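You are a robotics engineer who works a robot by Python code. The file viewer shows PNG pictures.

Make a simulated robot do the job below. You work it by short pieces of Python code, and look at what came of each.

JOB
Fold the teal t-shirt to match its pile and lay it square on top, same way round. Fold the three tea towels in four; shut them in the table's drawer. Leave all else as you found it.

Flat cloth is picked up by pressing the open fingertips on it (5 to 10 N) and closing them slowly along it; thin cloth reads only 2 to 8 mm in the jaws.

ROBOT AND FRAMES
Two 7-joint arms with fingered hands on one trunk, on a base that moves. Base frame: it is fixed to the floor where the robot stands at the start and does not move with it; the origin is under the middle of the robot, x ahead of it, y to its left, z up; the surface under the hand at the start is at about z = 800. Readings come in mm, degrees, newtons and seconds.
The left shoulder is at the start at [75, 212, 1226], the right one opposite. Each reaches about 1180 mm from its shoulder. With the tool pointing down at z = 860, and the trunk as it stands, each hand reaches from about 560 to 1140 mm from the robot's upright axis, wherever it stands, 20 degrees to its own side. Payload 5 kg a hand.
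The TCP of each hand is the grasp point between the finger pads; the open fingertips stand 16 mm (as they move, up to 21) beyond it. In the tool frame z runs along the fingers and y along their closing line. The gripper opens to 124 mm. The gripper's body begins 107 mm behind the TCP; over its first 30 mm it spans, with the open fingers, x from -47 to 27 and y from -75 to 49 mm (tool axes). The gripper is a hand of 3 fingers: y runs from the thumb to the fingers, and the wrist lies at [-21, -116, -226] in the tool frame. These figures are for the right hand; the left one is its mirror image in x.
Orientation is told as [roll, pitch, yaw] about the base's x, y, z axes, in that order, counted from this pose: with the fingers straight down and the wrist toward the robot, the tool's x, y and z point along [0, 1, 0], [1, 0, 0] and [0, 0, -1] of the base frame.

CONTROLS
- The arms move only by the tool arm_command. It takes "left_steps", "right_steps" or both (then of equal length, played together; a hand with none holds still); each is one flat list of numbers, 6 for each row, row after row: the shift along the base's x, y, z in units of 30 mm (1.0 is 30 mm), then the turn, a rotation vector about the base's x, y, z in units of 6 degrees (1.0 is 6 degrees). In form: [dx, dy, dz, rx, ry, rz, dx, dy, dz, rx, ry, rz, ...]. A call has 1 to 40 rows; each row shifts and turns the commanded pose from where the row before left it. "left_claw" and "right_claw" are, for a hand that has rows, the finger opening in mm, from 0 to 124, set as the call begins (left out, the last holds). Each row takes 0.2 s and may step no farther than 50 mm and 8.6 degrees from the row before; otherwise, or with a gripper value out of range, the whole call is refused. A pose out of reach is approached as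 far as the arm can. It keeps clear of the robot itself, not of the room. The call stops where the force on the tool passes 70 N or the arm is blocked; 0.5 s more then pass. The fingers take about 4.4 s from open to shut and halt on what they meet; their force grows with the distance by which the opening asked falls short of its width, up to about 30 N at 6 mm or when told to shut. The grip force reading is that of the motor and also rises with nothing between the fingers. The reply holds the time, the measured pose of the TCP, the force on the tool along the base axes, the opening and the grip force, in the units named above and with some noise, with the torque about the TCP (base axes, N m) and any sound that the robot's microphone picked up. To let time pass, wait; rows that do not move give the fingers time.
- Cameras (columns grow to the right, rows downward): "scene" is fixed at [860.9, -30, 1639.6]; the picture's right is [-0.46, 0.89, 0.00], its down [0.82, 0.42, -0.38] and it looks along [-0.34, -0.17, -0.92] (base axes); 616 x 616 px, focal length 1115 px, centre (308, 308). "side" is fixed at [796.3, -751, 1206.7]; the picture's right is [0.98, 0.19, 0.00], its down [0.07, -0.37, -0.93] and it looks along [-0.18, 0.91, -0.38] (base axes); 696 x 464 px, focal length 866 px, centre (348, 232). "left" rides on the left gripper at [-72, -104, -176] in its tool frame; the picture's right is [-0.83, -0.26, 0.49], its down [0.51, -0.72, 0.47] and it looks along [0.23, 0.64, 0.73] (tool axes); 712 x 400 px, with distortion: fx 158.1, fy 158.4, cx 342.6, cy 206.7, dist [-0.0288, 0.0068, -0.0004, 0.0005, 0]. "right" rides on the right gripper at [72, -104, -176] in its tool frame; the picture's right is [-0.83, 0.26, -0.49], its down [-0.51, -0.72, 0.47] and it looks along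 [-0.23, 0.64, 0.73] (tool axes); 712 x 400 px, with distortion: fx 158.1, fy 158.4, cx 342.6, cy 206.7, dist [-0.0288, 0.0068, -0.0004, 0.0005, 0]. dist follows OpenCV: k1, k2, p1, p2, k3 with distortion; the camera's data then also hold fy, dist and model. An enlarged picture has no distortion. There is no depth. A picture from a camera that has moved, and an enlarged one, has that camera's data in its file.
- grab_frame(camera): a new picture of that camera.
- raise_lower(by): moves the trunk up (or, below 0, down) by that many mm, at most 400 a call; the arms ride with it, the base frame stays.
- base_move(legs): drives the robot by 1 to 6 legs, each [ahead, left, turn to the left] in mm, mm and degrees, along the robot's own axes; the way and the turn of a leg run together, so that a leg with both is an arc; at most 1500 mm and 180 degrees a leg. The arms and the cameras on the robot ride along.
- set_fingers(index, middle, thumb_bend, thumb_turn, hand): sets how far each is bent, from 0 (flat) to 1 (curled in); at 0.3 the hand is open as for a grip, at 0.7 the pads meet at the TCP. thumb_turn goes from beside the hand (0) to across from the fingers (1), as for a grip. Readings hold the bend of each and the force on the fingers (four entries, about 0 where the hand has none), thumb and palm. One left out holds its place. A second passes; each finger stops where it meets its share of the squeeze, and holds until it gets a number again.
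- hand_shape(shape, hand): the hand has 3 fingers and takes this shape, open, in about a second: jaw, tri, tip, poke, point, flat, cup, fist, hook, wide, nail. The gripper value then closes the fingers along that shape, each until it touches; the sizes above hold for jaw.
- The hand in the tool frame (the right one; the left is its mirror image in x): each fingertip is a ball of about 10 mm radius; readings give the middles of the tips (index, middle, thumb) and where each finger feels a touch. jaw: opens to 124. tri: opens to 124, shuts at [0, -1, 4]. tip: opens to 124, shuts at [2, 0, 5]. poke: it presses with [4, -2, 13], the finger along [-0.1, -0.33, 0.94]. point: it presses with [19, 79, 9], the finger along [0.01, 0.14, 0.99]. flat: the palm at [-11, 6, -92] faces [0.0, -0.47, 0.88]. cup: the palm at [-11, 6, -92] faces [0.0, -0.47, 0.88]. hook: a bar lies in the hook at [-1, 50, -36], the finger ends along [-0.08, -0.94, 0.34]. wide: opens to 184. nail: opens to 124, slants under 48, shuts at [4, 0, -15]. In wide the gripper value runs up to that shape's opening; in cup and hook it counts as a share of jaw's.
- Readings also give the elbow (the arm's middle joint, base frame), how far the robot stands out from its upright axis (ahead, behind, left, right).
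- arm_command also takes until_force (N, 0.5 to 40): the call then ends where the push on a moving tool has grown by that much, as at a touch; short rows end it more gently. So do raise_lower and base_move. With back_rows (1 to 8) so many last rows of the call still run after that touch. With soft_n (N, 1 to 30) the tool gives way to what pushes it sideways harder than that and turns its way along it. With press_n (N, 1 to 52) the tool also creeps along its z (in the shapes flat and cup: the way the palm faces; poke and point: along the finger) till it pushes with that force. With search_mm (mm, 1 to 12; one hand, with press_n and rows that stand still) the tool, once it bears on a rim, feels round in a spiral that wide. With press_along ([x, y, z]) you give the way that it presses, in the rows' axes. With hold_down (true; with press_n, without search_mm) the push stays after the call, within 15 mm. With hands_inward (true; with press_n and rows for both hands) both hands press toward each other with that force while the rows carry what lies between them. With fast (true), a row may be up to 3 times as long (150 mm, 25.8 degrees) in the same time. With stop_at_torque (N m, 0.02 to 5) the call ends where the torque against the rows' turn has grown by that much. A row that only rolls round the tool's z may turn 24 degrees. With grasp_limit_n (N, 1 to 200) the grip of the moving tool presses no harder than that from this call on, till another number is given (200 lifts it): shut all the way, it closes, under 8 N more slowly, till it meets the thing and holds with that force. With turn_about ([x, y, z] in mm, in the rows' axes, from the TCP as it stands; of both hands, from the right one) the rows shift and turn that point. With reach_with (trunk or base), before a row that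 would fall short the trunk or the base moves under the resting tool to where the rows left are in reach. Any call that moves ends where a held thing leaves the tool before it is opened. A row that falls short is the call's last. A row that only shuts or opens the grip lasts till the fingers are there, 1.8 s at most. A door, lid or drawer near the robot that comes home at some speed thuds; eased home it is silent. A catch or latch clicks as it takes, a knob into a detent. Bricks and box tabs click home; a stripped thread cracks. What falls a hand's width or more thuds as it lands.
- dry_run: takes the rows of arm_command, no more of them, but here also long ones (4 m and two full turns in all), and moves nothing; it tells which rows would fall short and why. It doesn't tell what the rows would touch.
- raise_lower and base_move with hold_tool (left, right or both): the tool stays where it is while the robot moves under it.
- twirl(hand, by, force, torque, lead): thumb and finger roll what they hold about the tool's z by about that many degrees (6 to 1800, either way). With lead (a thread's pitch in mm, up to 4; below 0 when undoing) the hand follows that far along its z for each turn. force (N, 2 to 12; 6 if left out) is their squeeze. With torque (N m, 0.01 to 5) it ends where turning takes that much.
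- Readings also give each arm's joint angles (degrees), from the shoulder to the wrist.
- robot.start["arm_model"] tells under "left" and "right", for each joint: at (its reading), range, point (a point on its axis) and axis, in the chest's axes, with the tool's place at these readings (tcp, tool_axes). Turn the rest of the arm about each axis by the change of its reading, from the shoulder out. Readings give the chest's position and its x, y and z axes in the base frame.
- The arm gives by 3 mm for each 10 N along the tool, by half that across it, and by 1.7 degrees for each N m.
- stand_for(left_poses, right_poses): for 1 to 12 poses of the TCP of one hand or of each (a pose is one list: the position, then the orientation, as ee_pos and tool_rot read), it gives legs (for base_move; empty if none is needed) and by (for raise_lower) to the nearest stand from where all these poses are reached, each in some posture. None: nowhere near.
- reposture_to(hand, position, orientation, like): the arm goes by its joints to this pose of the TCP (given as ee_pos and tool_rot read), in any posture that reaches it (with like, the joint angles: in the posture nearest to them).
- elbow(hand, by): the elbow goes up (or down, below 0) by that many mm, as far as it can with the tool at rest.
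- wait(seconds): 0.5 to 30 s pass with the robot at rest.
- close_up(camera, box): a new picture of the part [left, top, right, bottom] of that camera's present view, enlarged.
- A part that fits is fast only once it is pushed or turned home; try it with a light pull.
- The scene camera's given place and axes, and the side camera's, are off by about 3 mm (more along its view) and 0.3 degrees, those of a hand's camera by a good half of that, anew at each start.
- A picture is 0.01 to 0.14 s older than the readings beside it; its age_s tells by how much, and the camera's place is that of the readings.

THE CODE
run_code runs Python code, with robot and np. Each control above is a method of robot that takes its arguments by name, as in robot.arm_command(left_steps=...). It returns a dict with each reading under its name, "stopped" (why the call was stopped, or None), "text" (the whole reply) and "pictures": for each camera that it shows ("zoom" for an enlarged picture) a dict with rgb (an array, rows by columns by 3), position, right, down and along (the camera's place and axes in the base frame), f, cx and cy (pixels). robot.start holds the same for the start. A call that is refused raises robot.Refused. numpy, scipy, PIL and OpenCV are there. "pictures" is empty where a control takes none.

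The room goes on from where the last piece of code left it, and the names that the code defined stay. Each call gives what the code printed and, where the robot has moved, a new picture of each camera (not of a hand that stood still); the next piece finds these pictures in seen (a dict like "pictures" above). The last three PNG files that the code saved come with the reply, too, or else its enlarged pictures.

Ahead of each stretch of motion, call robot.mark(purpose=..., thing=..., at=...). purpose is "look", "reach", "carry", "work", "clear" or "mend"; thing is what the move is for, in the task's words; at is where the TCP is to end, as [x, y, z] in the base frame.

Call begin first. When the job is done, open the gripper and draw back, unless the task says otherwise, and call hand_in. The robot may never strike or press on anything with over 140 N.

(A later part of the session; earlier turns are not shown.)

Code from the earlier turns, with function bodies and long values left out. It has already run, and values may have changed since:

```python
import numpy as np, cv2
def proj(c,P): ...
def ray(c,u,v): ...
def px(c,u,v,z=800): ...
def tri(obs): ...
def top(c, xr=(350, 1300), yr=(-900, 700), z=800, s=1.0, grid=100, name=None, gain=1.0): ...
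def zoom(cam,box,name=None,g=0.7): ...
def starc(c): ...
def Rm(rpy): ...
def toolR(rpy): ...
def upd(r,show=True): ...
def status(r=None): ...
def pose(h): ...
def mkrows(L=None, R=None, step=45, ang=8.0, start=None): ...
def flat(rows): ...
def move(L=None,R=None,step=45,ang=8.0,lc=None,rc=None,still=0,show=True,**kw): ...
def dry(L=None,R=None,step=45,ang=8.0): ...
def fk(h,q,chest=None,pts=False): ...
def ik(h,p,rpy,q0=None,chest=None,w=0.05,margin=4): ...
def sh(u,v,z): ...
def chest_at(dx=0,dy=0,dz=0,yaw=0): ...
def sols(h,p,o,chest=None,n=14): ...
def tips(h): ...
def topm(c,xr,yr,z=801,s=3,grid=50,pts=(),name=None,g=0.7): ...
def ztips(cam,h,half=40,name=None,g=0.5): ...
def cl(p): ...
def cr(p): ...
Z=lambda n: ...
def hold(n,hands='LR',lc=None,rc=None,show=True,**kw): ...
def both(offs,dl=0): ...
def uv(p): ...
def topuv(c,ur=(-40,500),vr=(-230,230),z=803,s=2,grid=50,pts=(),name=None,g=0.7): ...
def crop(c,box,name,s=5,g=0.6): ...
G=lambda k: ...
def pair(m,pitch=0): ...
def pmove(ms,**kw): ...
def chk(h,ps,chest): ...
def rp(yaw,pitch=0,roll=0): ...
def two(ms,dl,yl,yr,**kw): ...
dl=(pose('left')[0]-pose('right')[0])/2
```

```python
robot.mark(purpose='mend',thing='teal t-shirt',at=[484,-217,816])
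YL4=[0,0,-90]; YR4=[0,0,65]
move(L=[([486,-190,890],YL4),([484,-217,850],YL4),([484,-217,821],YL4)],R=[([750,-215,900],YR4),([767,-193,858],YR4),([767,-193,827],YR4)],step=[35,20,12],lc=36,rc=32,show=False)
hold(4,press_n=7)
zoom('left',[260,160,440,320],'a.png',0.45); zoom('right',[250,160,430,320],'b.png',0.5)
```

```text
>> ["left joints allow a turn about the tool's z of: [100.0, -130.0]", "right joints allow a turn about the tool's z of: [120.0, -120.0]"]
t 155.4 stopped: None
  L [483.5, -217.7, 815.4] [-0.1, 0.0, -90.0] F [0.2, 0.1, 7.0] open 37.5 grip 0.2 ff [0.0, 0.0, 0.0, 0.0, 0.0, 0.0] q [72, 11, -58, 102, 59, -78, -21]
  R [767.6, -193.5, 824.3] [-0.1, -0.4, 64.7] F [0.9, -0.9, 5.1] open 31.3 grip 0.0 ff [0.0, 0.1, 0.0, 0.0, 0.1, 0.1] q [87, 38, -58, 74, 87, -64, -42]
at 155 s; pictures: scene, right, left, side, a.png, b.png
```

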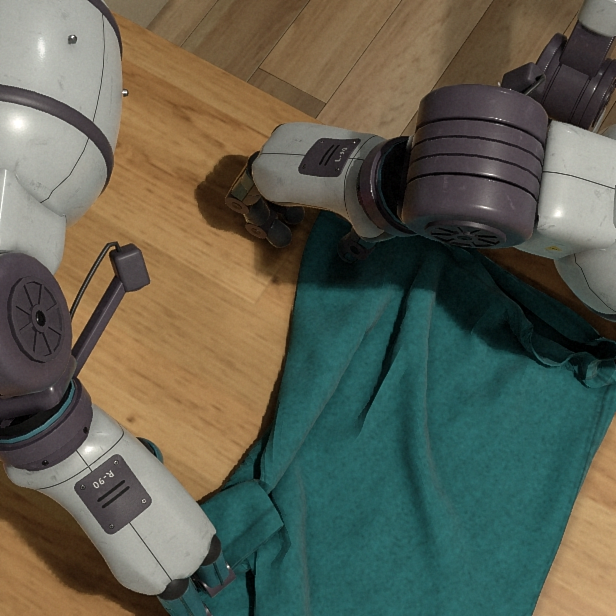

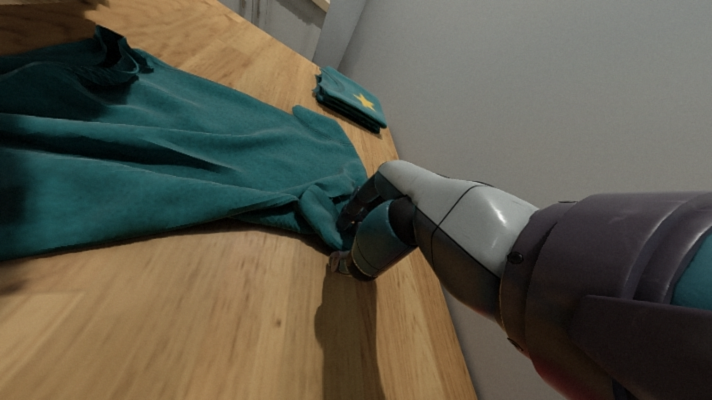

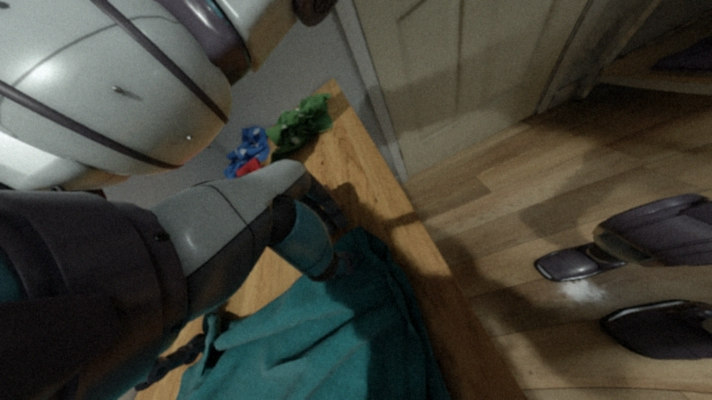

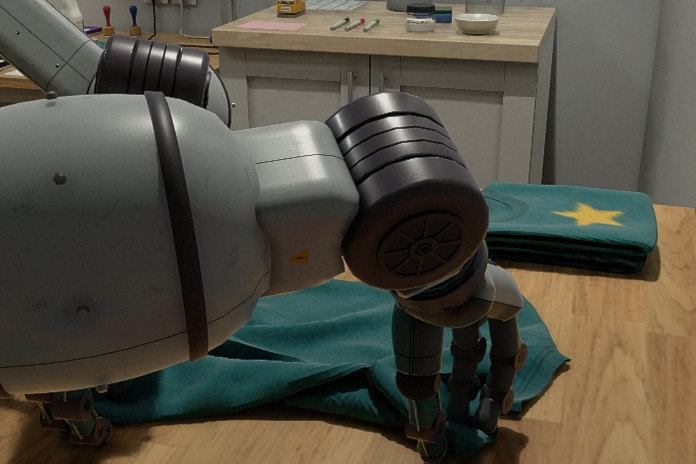

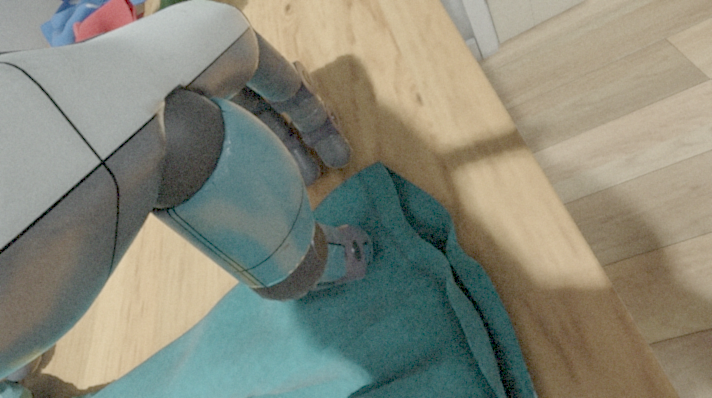

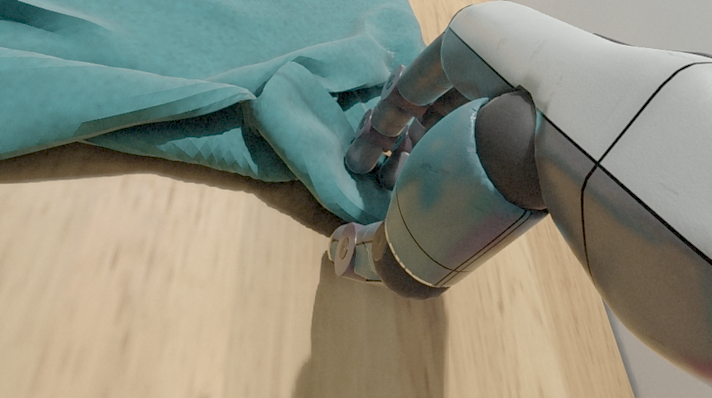

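```python
hold(8,lc=0,rc=0,press_n=7)
YR5=[0,0,85]
move(L=[([486,-222,850],YL4),([492,-262,880],YL4),([496,-318,835],YL4)],R=[([772,-203,865],[0,0,70]),([795,-275,900],[0,0,80]),([805,-345,842],YR5)],step=[14,16,14])
```

```text
t 159.2 stopped: None
  L [483.3, -217.5, 816.1] [0.0, -0.2, -90.0] F [0.3, 0.4, 7.1] open 0.0 grip 30.4 ff [0.0, 0.0, 0.1, 0.0, 0.0, 0.0] q [71, 11, -58, 102, 59, -78, -21]
  R [767.2, -192.6, 823.5] [0.0, -0.3, 64.7] F [-0.3, 0.6, 6.5] open 0.0 grip 29.2 ff [0.1, 0.0, 0.1, 0.0, 0.0, 0.1] q [87, 38, -58, 74, 87, -64, -42]
t 163.1 stopped: None
  L [496.7, -318.0, 832.2] [-0.2, -0.2, -90.1] F [0.4, -0.5, 0.4] open 0.0 grip 29.9 ff [0.1, 0.0, 0.0, 0.0, 0.1, 0.0] q [76, 0, -60, 91, 56, -77, -20]
  R [805.3, -345.4, 837.8] [-0.2, 0.4, 85.2] F [-0.3, 0.1, 0.1] open 0.0 grip 29.9 ff [0.0, 0.0, 0.0, 0.0, 0.1, 0.1] q [95, 34, -54, 43, 97, -85, -84]
  >> ["left joints allow a turn about the tool's z of: [100.0, -100.0]", "right joints allow a turn about the tool's z of: [230.0, -20.0]"]
at 163 s; pictures: scene, right, left, side
```

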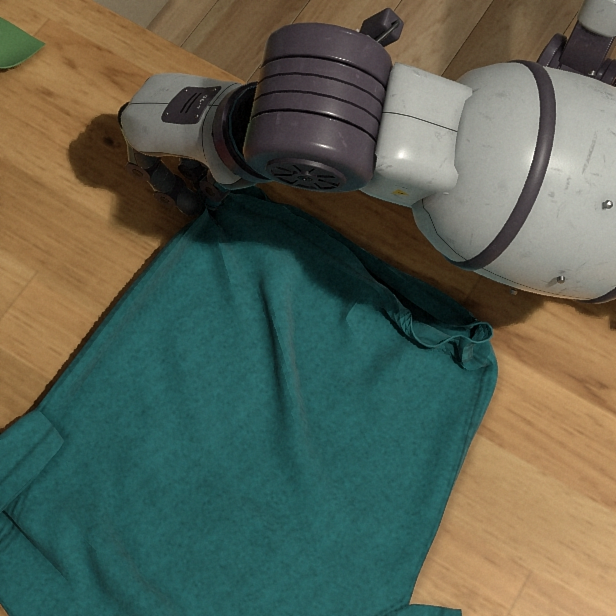

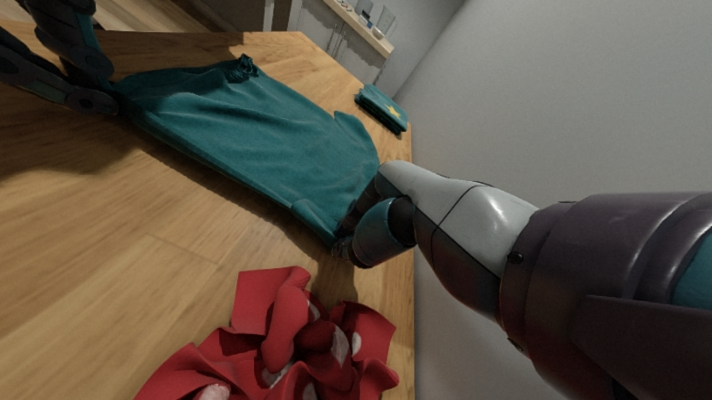

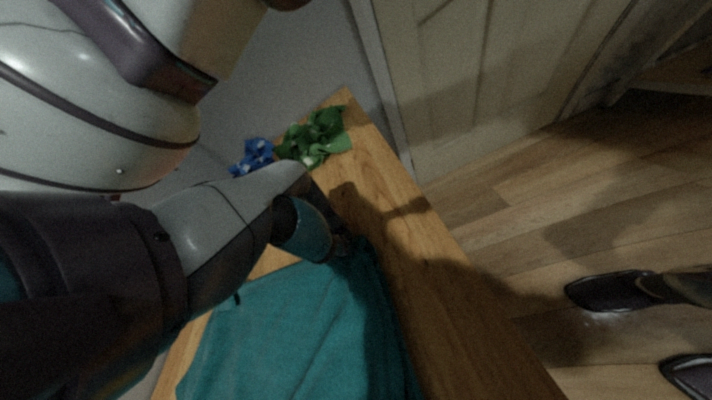

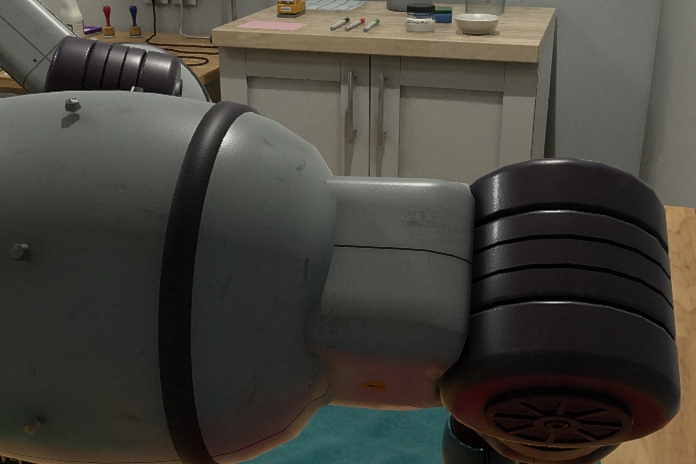

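```python
topm(G('scene'),(400,950),(-400,150),z=805,s=1.7,name='a.png',g=.6,pts=list(tips('left'))+list(tips('right')));topm(G('right'),(400,950),(-400,150),z=805,s=1.7,name='b.png',g=.6);
```

```text
at 163 s; pictures: a.png, b.png
```

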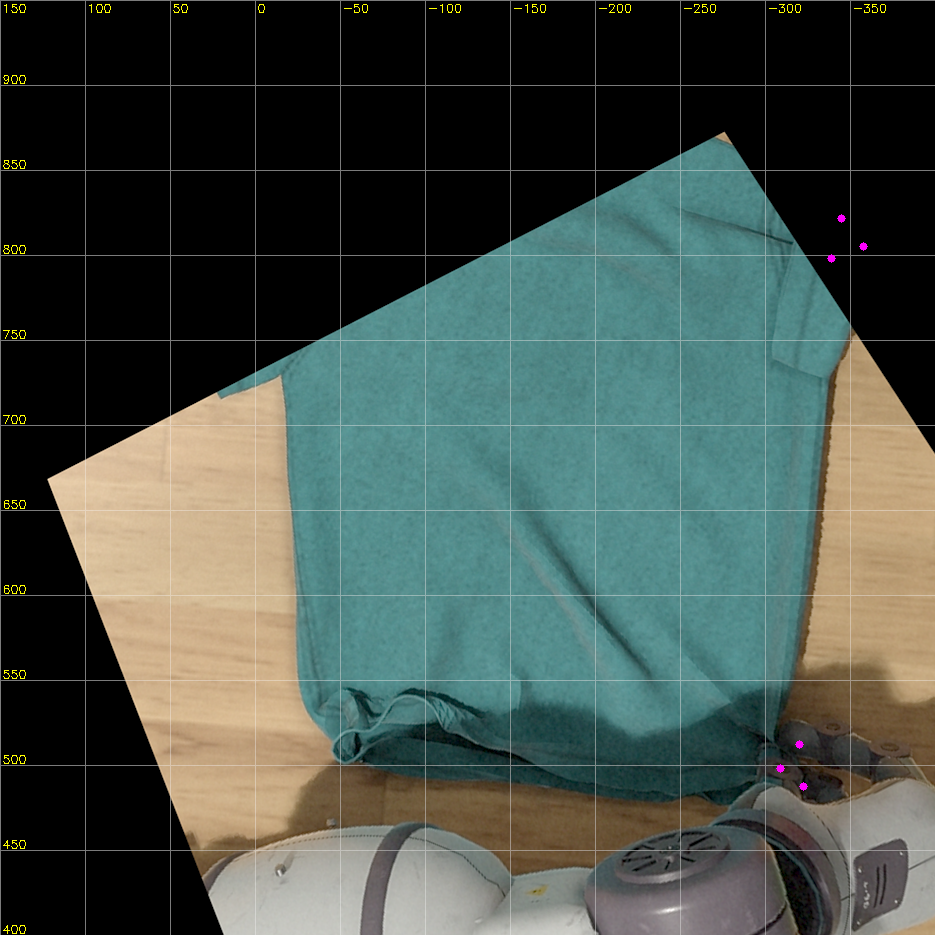

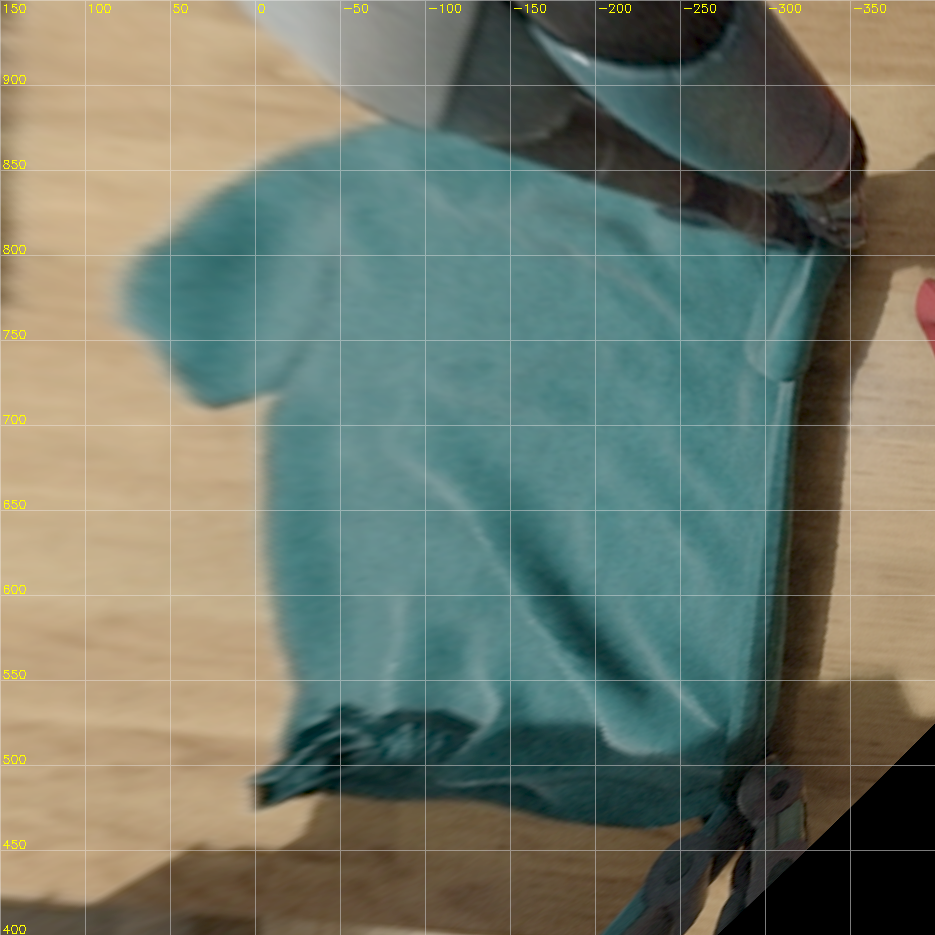

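```python
robot.mark(purpose='work',thing='teal t-shirt',at=[496,-243,830])
move(L=[([496,-305,858],YL4),([496,-275,862],YL4),([496,-243,832],YL4)],R=[([806,-320,885],YR5),([807,-255,895],YR5),([808,-192,840],YR5)],step=[14,16,14])
topm(G('scene'),(400,950),(-400,150),z=810,s=1.7,name='a.png',g=.6);topm(G('right'),(400,950),(-400,150),z=810,s=1.7,name='b.png',g=.6);
```

```text
t 166.5 stopped: None
  L [496.1, -243.9, 832.2] [0.1, 0.3, -90.0] F [0.6, -0.4, 0.1] open 0.0 grip 30.4 ff [0.0, 0.0, 0.0, 0.1, 0.0, 0.1] q [74, 8, -58, 99, 59, -79, -20]
  R [807.7, -193.8, 839.5] [0.1, 0.1, 85.0] F [-0.5, -0.2, 0.2] open 0.0 grip 30.0 ff [0.1, 0.0, 0.0, 0.0, 0.0, 0.0] q [94, 28, -56, 53, 95, -79, -70]
  >> ["left joints allow a turn about the tool's z of: [80.0, -100.0]", "right joints allow a turn about the tool's z of: [130.0, -30.0]"]
at 167 s; pictures: scene, right, left, side, a.png, b.png
```

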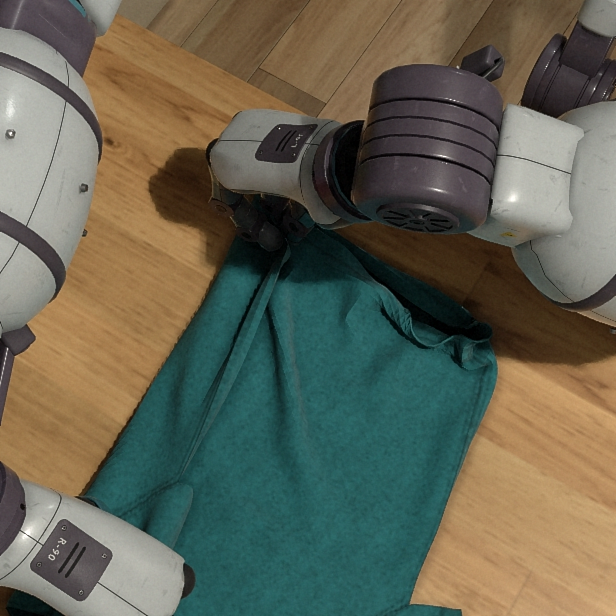

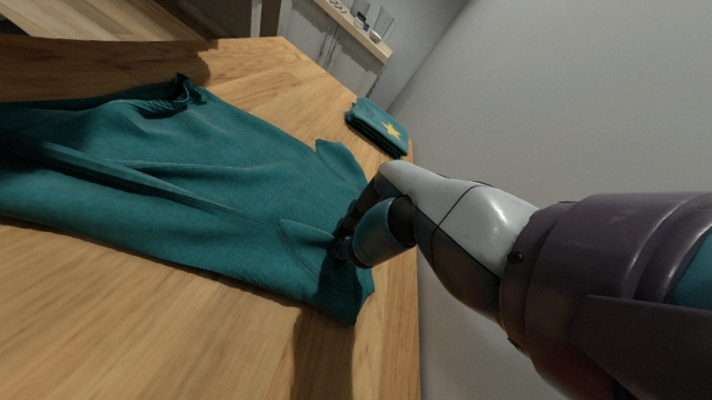

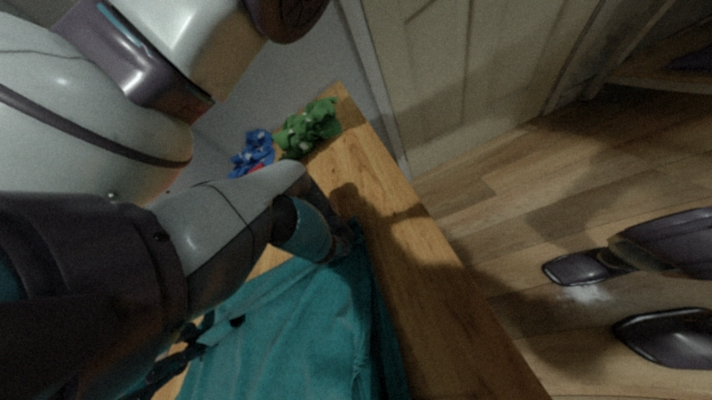

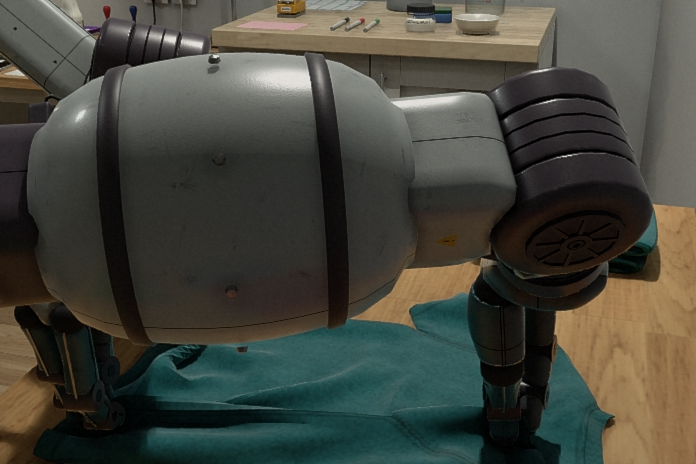

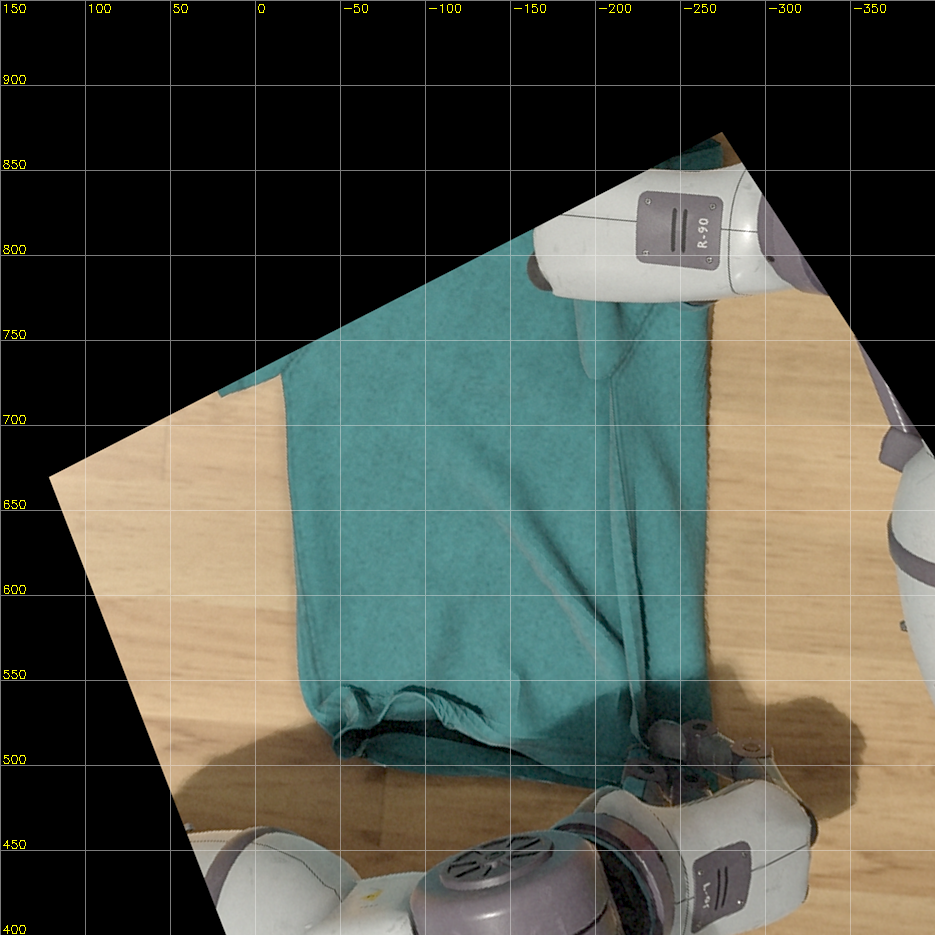

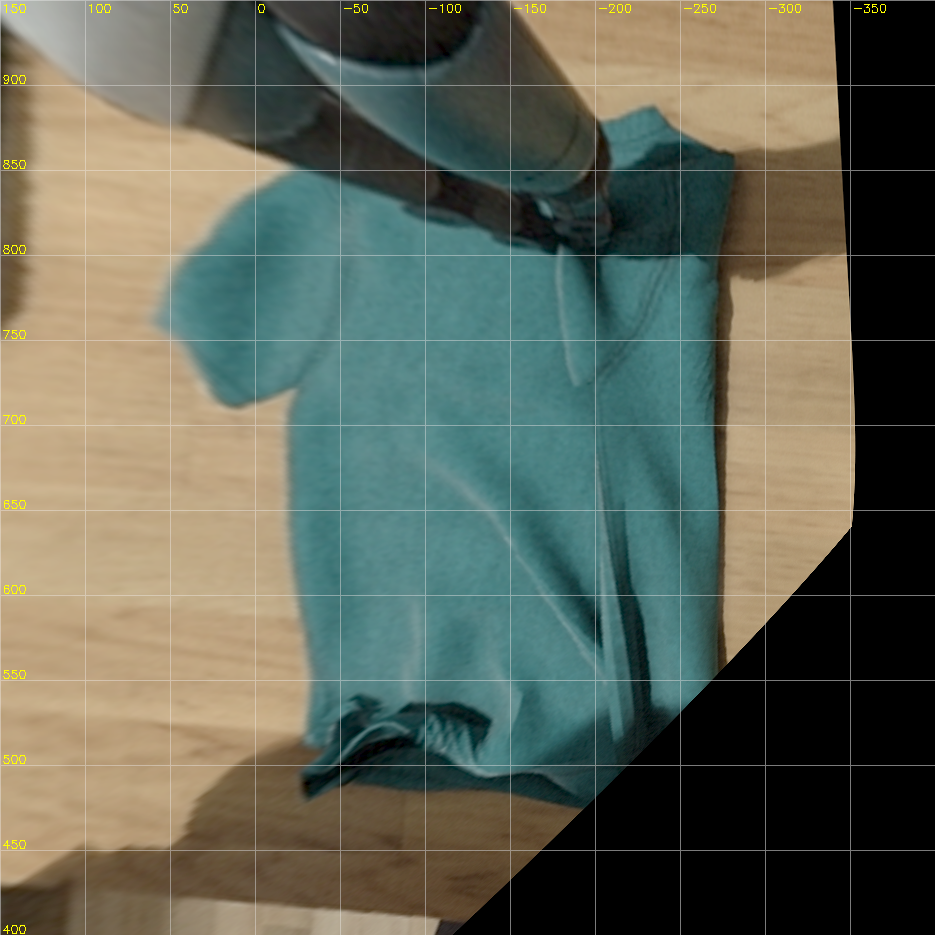

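```python
robot.mark(purpose='clear',thing='teal t-shirt',at=[496,-228,870])
move(L=[([496,-228,832],YL4)],R=[([808,-176,839],YR5)],step=2.7,lc=36,rc=36,show=False)
robot.mark(purpose='reach',thing='teal t-shirt',at=[520,-45,816])
move(L=[([496,-220,875],YL4),([520,-45,900],YL4)],R=[([808,-168,882],YR5),([790,20,880],YR5)],step=[16,32])
topm(G('left'),(430,900),(-320,120),z=812,s=2,name='a.png',g=.5);topm(G('right'),(430,900),(-320,120),z=808,s=2,name='b.png',g=.6,pts=tips('right')); zoom('left',[270,190,430,330],'c.png',0.45);
```

```text
>> ["left joints allow a turn about the tool's z of: [80.0, -100.0]", "right joints allow a turn about the tool's z of: [130.0, -40.0]"]
t 170.7 stopped: None
  L [519.9, -44.4, 900.1] [0.3, -0.4, -90.0] F [0.1, -0.6, 0.4] open 37.3 grip 0.0 ff [0.1, 0.0, 0.1, 0.0, 0.0, 0.0] q [73, 26, -46, 111, 73, -85, -27]
  R [790.1, 20.8, 880.0] [0.0, 0.2, 85.0] F [0.2, 0.0, -0.2] open 36.2 grip 0.1 ff [0.1, 0.1, 0.0, 0.0, 0.0, 0.0] q [96, 17, -61, 60, 90, -73, -52]
  >> ["left joints allow a turn about the tool's z of: [100.0, -100.0]", "right joints allow a turn about the tool's z of: [100.0, -40.0]"]
at 171 s; pictures: scene, right, left, side, a.png, b.png, c.png
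```

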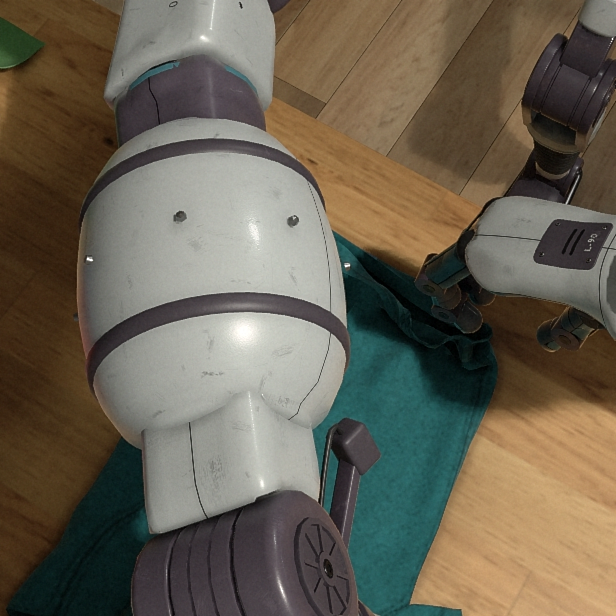

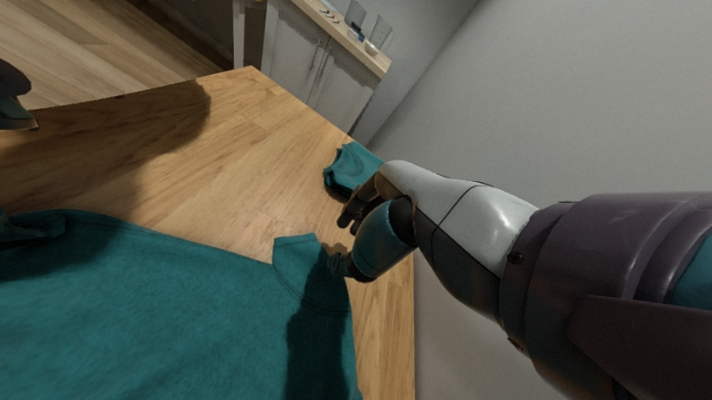

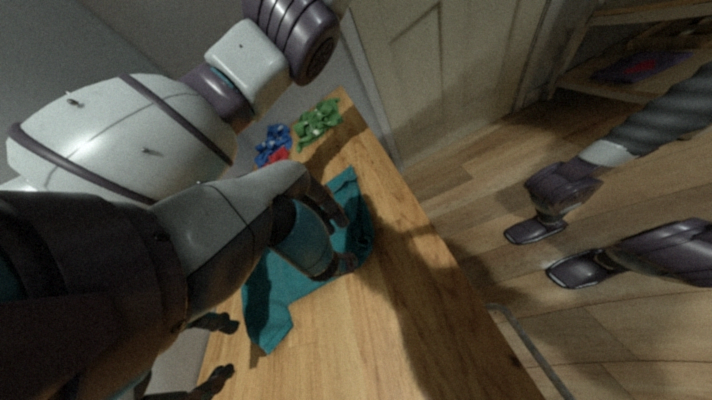

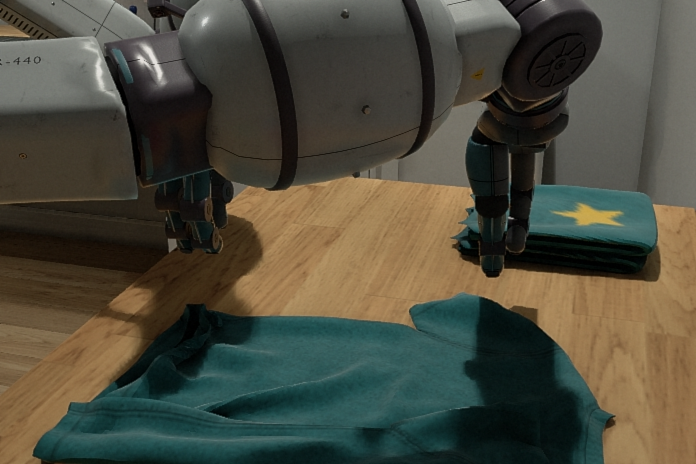

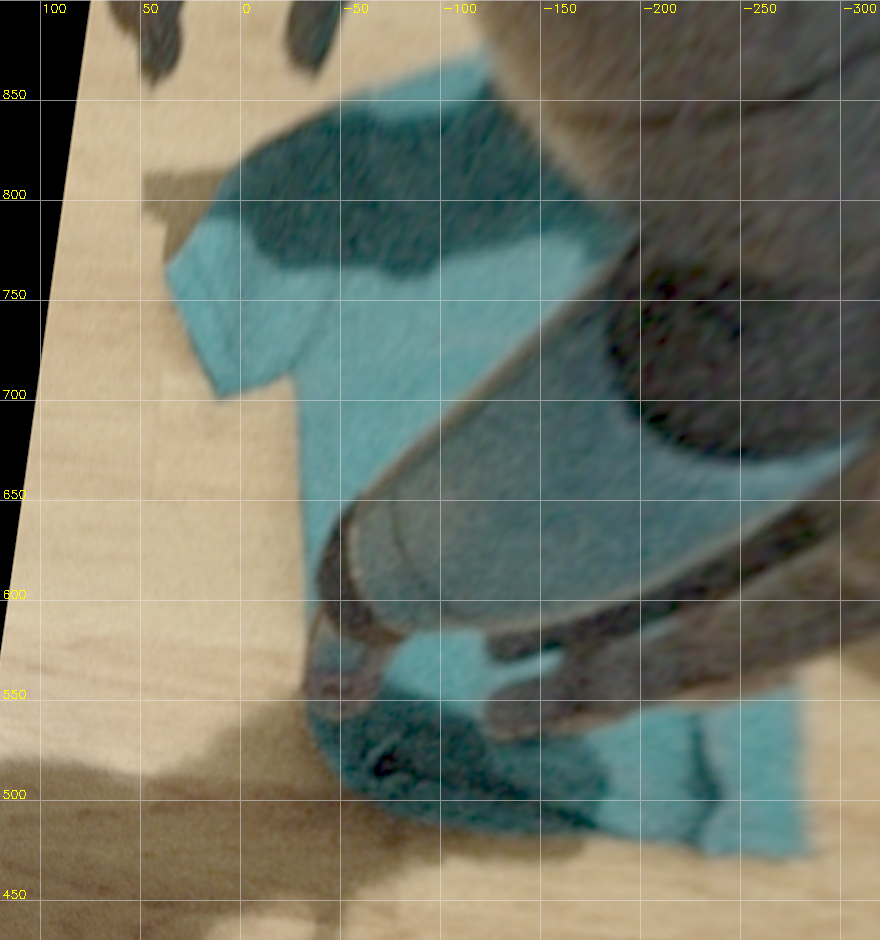

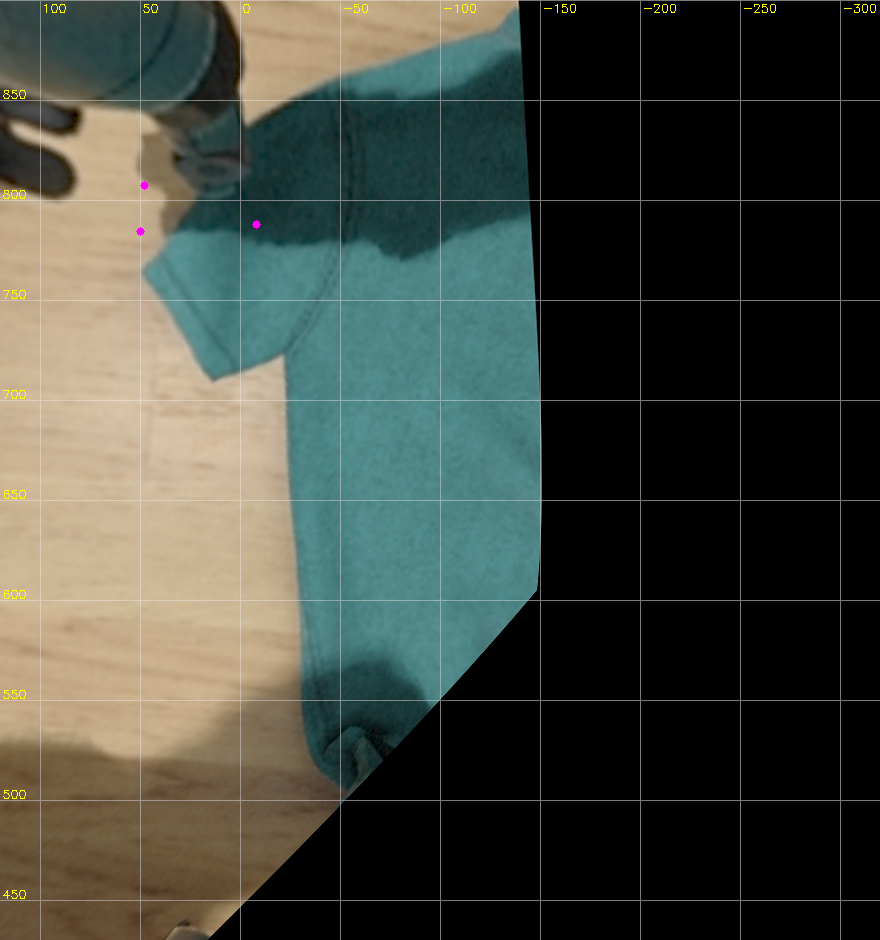

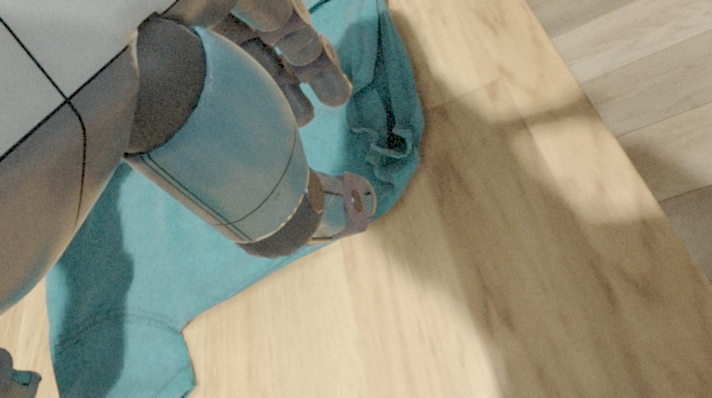

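```python
YR6=[0,0,98]
move(L=[([516,-60,860],YL4),([516,-60,826],YL4)],R=[([754,20,850],YR6),([754,20,826],YR6)],step=[20,14],lc=44,rc=36,show=False)
r=hold(4,hands='R',press_n=7)
zoom('left',[270,190,430,330],'a.png',0.45); zoom('scene',[400,240,600,440],'b.png',0.45); zoom('right',[250,180,430,320],'c.png',0.5);
```

```text
>> ["left joints allow a turn about the tool's z of: [80.0, -150.0]", "right joints allow a turn about the tool's z of: [110.0, -50.0]"]
t 173.3 stopped: None
  L [516.0, -60.5, 826.7] [0.0, 0.3, -90.0] F [0.3, -0.6, 0.6] open 44.0 grip 0.0 ff [0.0, 0.0, 0.0, 0.0, 0.0, 0.1] q [69, 25, -49, 108, 69, -81, -30]
  R [754.2, 19.2, 821.0] [-0.2, -0.2, 97.7] F [0.0, -0.7, 6.0] open 36.7 grip 0.2 ff [0.0, 0.0, 0.1, 0.1, 0.0, 0.0] q [92, 17, -61, 59, 92, -77, -66]
at 173 s; pictures: scene, right, left, side, a.png, b.png, c.png
```

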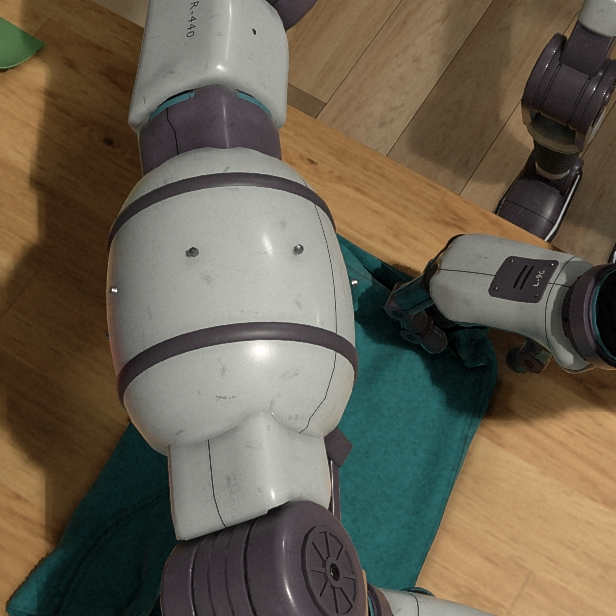

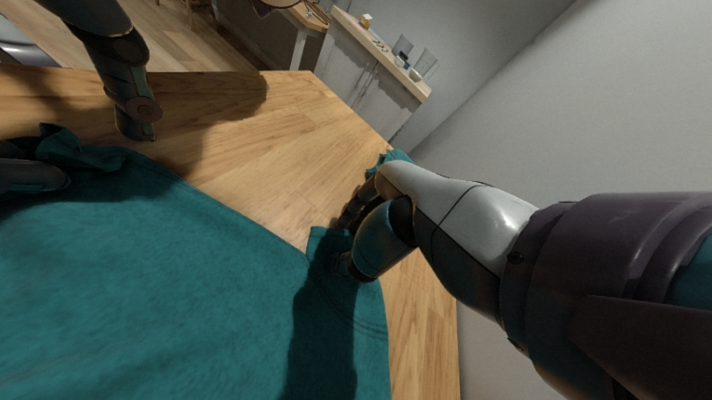

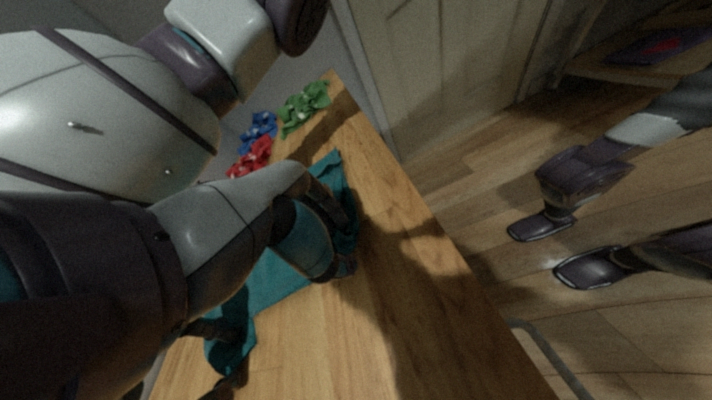

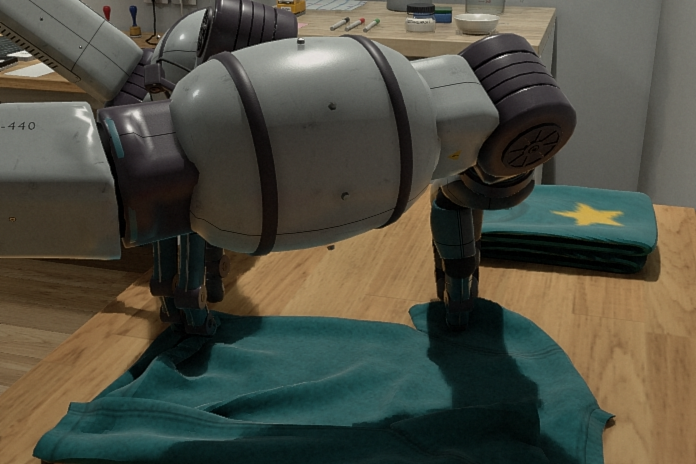

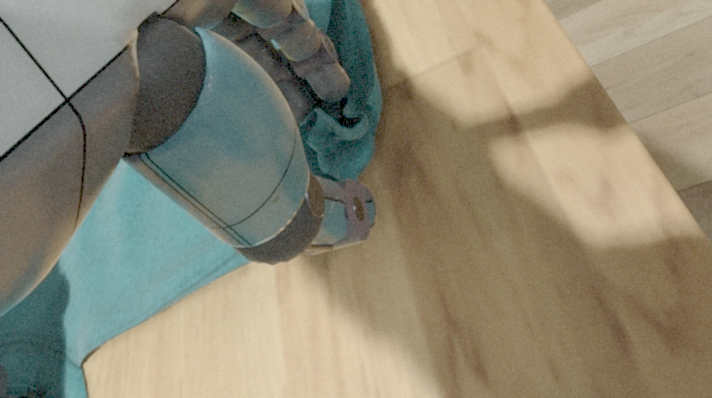

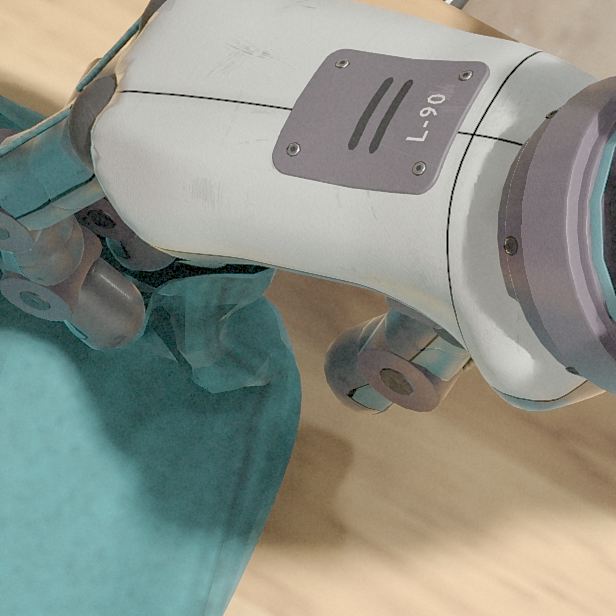

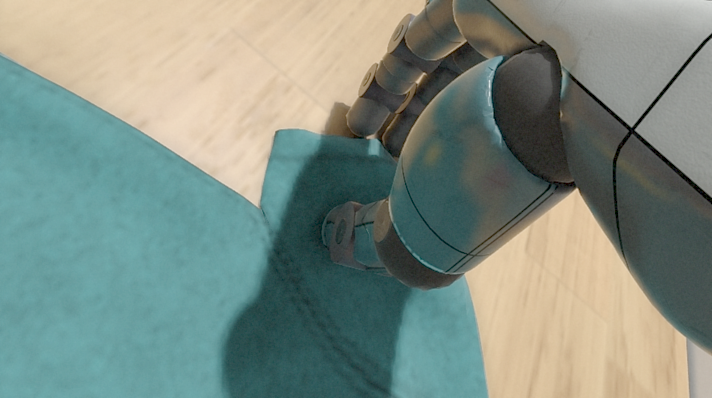

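```python
robot.mark(purpose='work',thing='teal t-shirt',at=[492,-40,835])
r=upd(robot.arm_command(left_steps=flat([np.r_[0,0,-0.5/30,0,0,0]]*8),right_steps=flat([np.r_[0,-1.5/30,0,0,0,0]]*8),left_claw=0,right_claw=0))
move(L=[([505,-52,838],YL4),([492,-42,840],YL4)],R=[([754,12,838],YR6),([756,18,842],YR6)],step=8)
zoom('left',[250,170,430,330],'a.png',0.45); topm(G('scene'),(400,950),(-400,150),z=810,s=1.7,name='b.png',g=.6); zoom('side',[20,240,340,464],'c.png',0.45);
```

```text
t 175.4 stopped: None
  L [515.8, -59.9, 823.1] [0.0, 0.3, -90.0] F [0.3, -0.4, 0.8] open 0.0 grip 0.1 ff [0.1, 0.1, 0.0, 0.0, 0.0, 0.0] q [69, 25, -49, 108, 68, -81, -30]
  R [754.4, 8.1, 820.8] [-0.2, -0.2, 97.8] F [0.3, 1.7, 7.6] open 0.0 grip 5.4 ff [0.1, 0.4, 0.0, 0.0, 0.0, 0.1] q [92, 18, -61, 60, 92, -77, -66]
t 177.1 stopped: None
  L [492.9, -43.2, 839.5] [0.0, 0.3, -90.0] F [-0.1, -0.3, 0.8] open 0.0 grip 29.8 ff [0.1, 0.0, 0.0, 0.0, 0.0, 0.0] q [68, 28, -48, 113, 70, -82, -28]
  R [756.1, 16.8, 838.1] [0.1, -0.3, 98.0] F [-0.1, -0.2, -0.1] open 0.0 grip 30.5 ff [0.0, 0.0, 0.0, 0.1, 0.1, 0.0] q [93, 17, -60, 60, 92, -78, -65]
  >> ["left joints allow a turn about the tool's z of: [100.0, -100.0]", "right joints allow a turn about the tool's z of: [130.0, -50.0]"]
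at 177 s; pictures: scene, right, left, side, a.png, b.png, c.png
```

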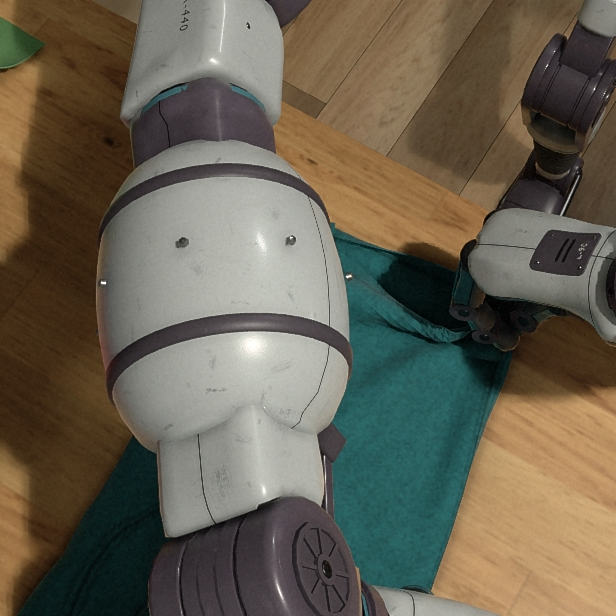

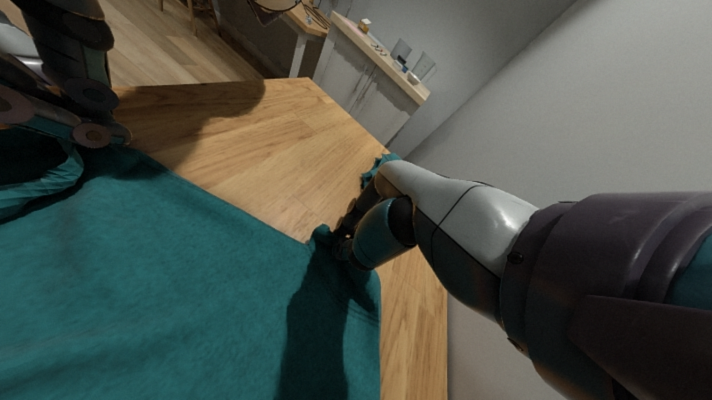

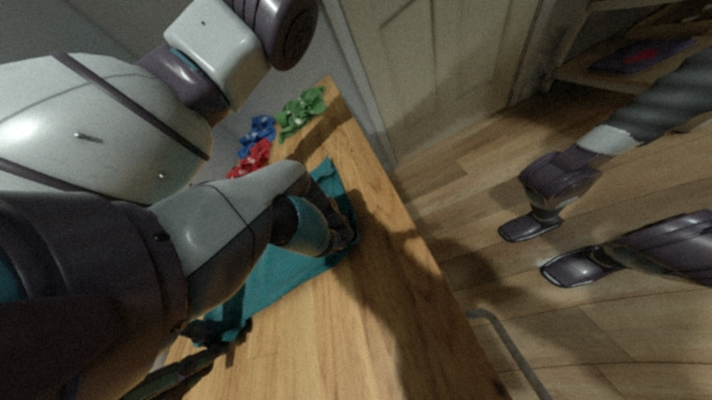

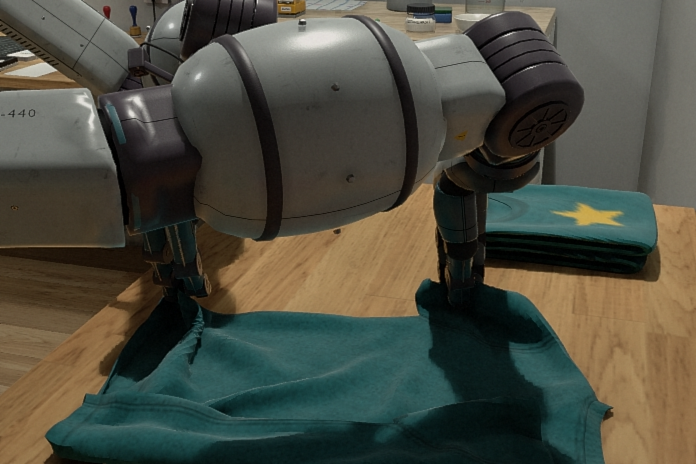

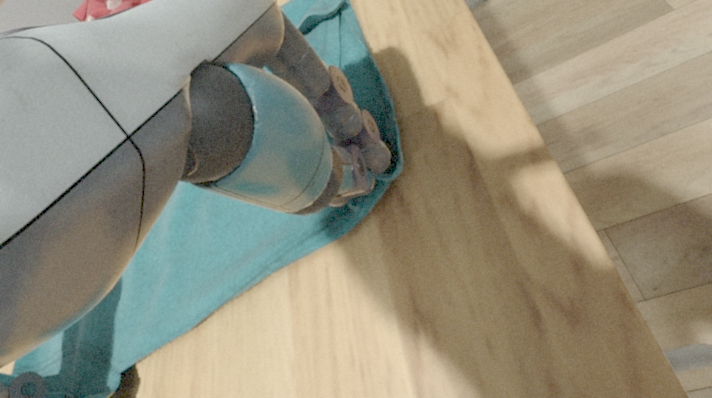

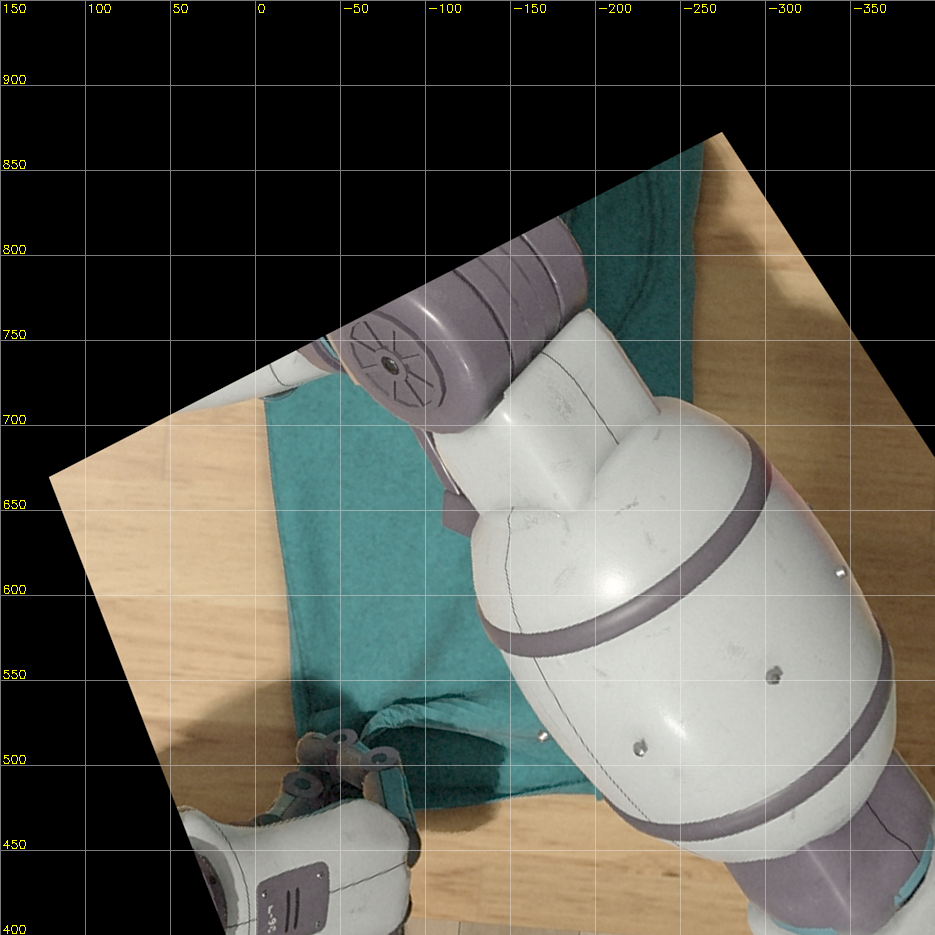

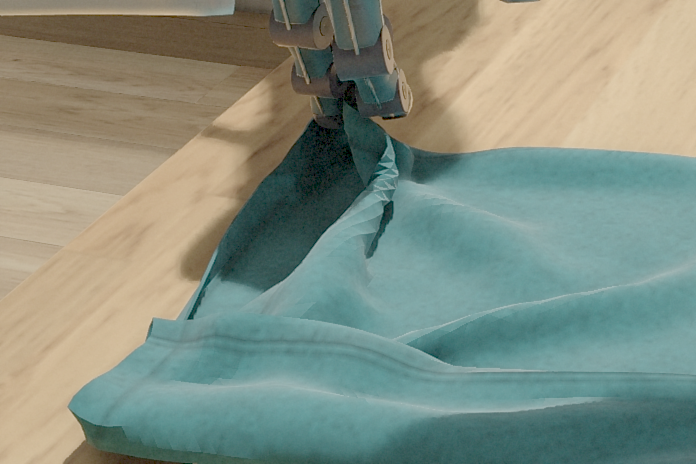

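```python
robot.mark(purpose='work',thing='teal t-shirt',at=[492,-158,834])
move(L=[([492,-62,868],YL4),([492,-110,872],YL4),([492,-158,836],YL4)],R=[([757,-20,900],[0,0,95]),([758,-105,915],[0,0,90]),([759,-191,848],[0,0,85])],step=[15,18,16])
topm(G('scene'),(430,900),(-320,20),z=812,s=2,name='a.png',g=.6);topm(G('right'),(430,900),(-320,20),z=812,s=2,name='b.png',g=.6);topm(G('left'),(430,900),(-320,20),z=812,s=2,name='c.png',g=.5);
```

```text
t 181.3 stopped: None
  L [491.9, -158.5, 836.9] [-0.2, -0.3, -90.1] F [0.1, -0.3, 0.4] open 0.0 grip 29.6 ff [0.0, 0.0, 0.1, 0.1, 0.0, 0.0] q [71, 16, -54, 106, 63, -81, -23]
  R [758.4, -191.4, 847.3] [0.1, 0.0, 85.0] F [-0.4, 0.6, 0.1] open 0.0 grip 30.5 ff [0.1, 0.0, 0.0, 0.0, 0.0, 0.0] q [90, 35, -56, 67, 95, -78, -63]
  >> ["left joints allow a turn about the tool's z of: [170.0, -100.0]", "right joints allow a turn about the tool's z of: [220.0, -110.0]"]
at 181 s; pictures: scene, right, left, side, a.png, b.png, c.png
```

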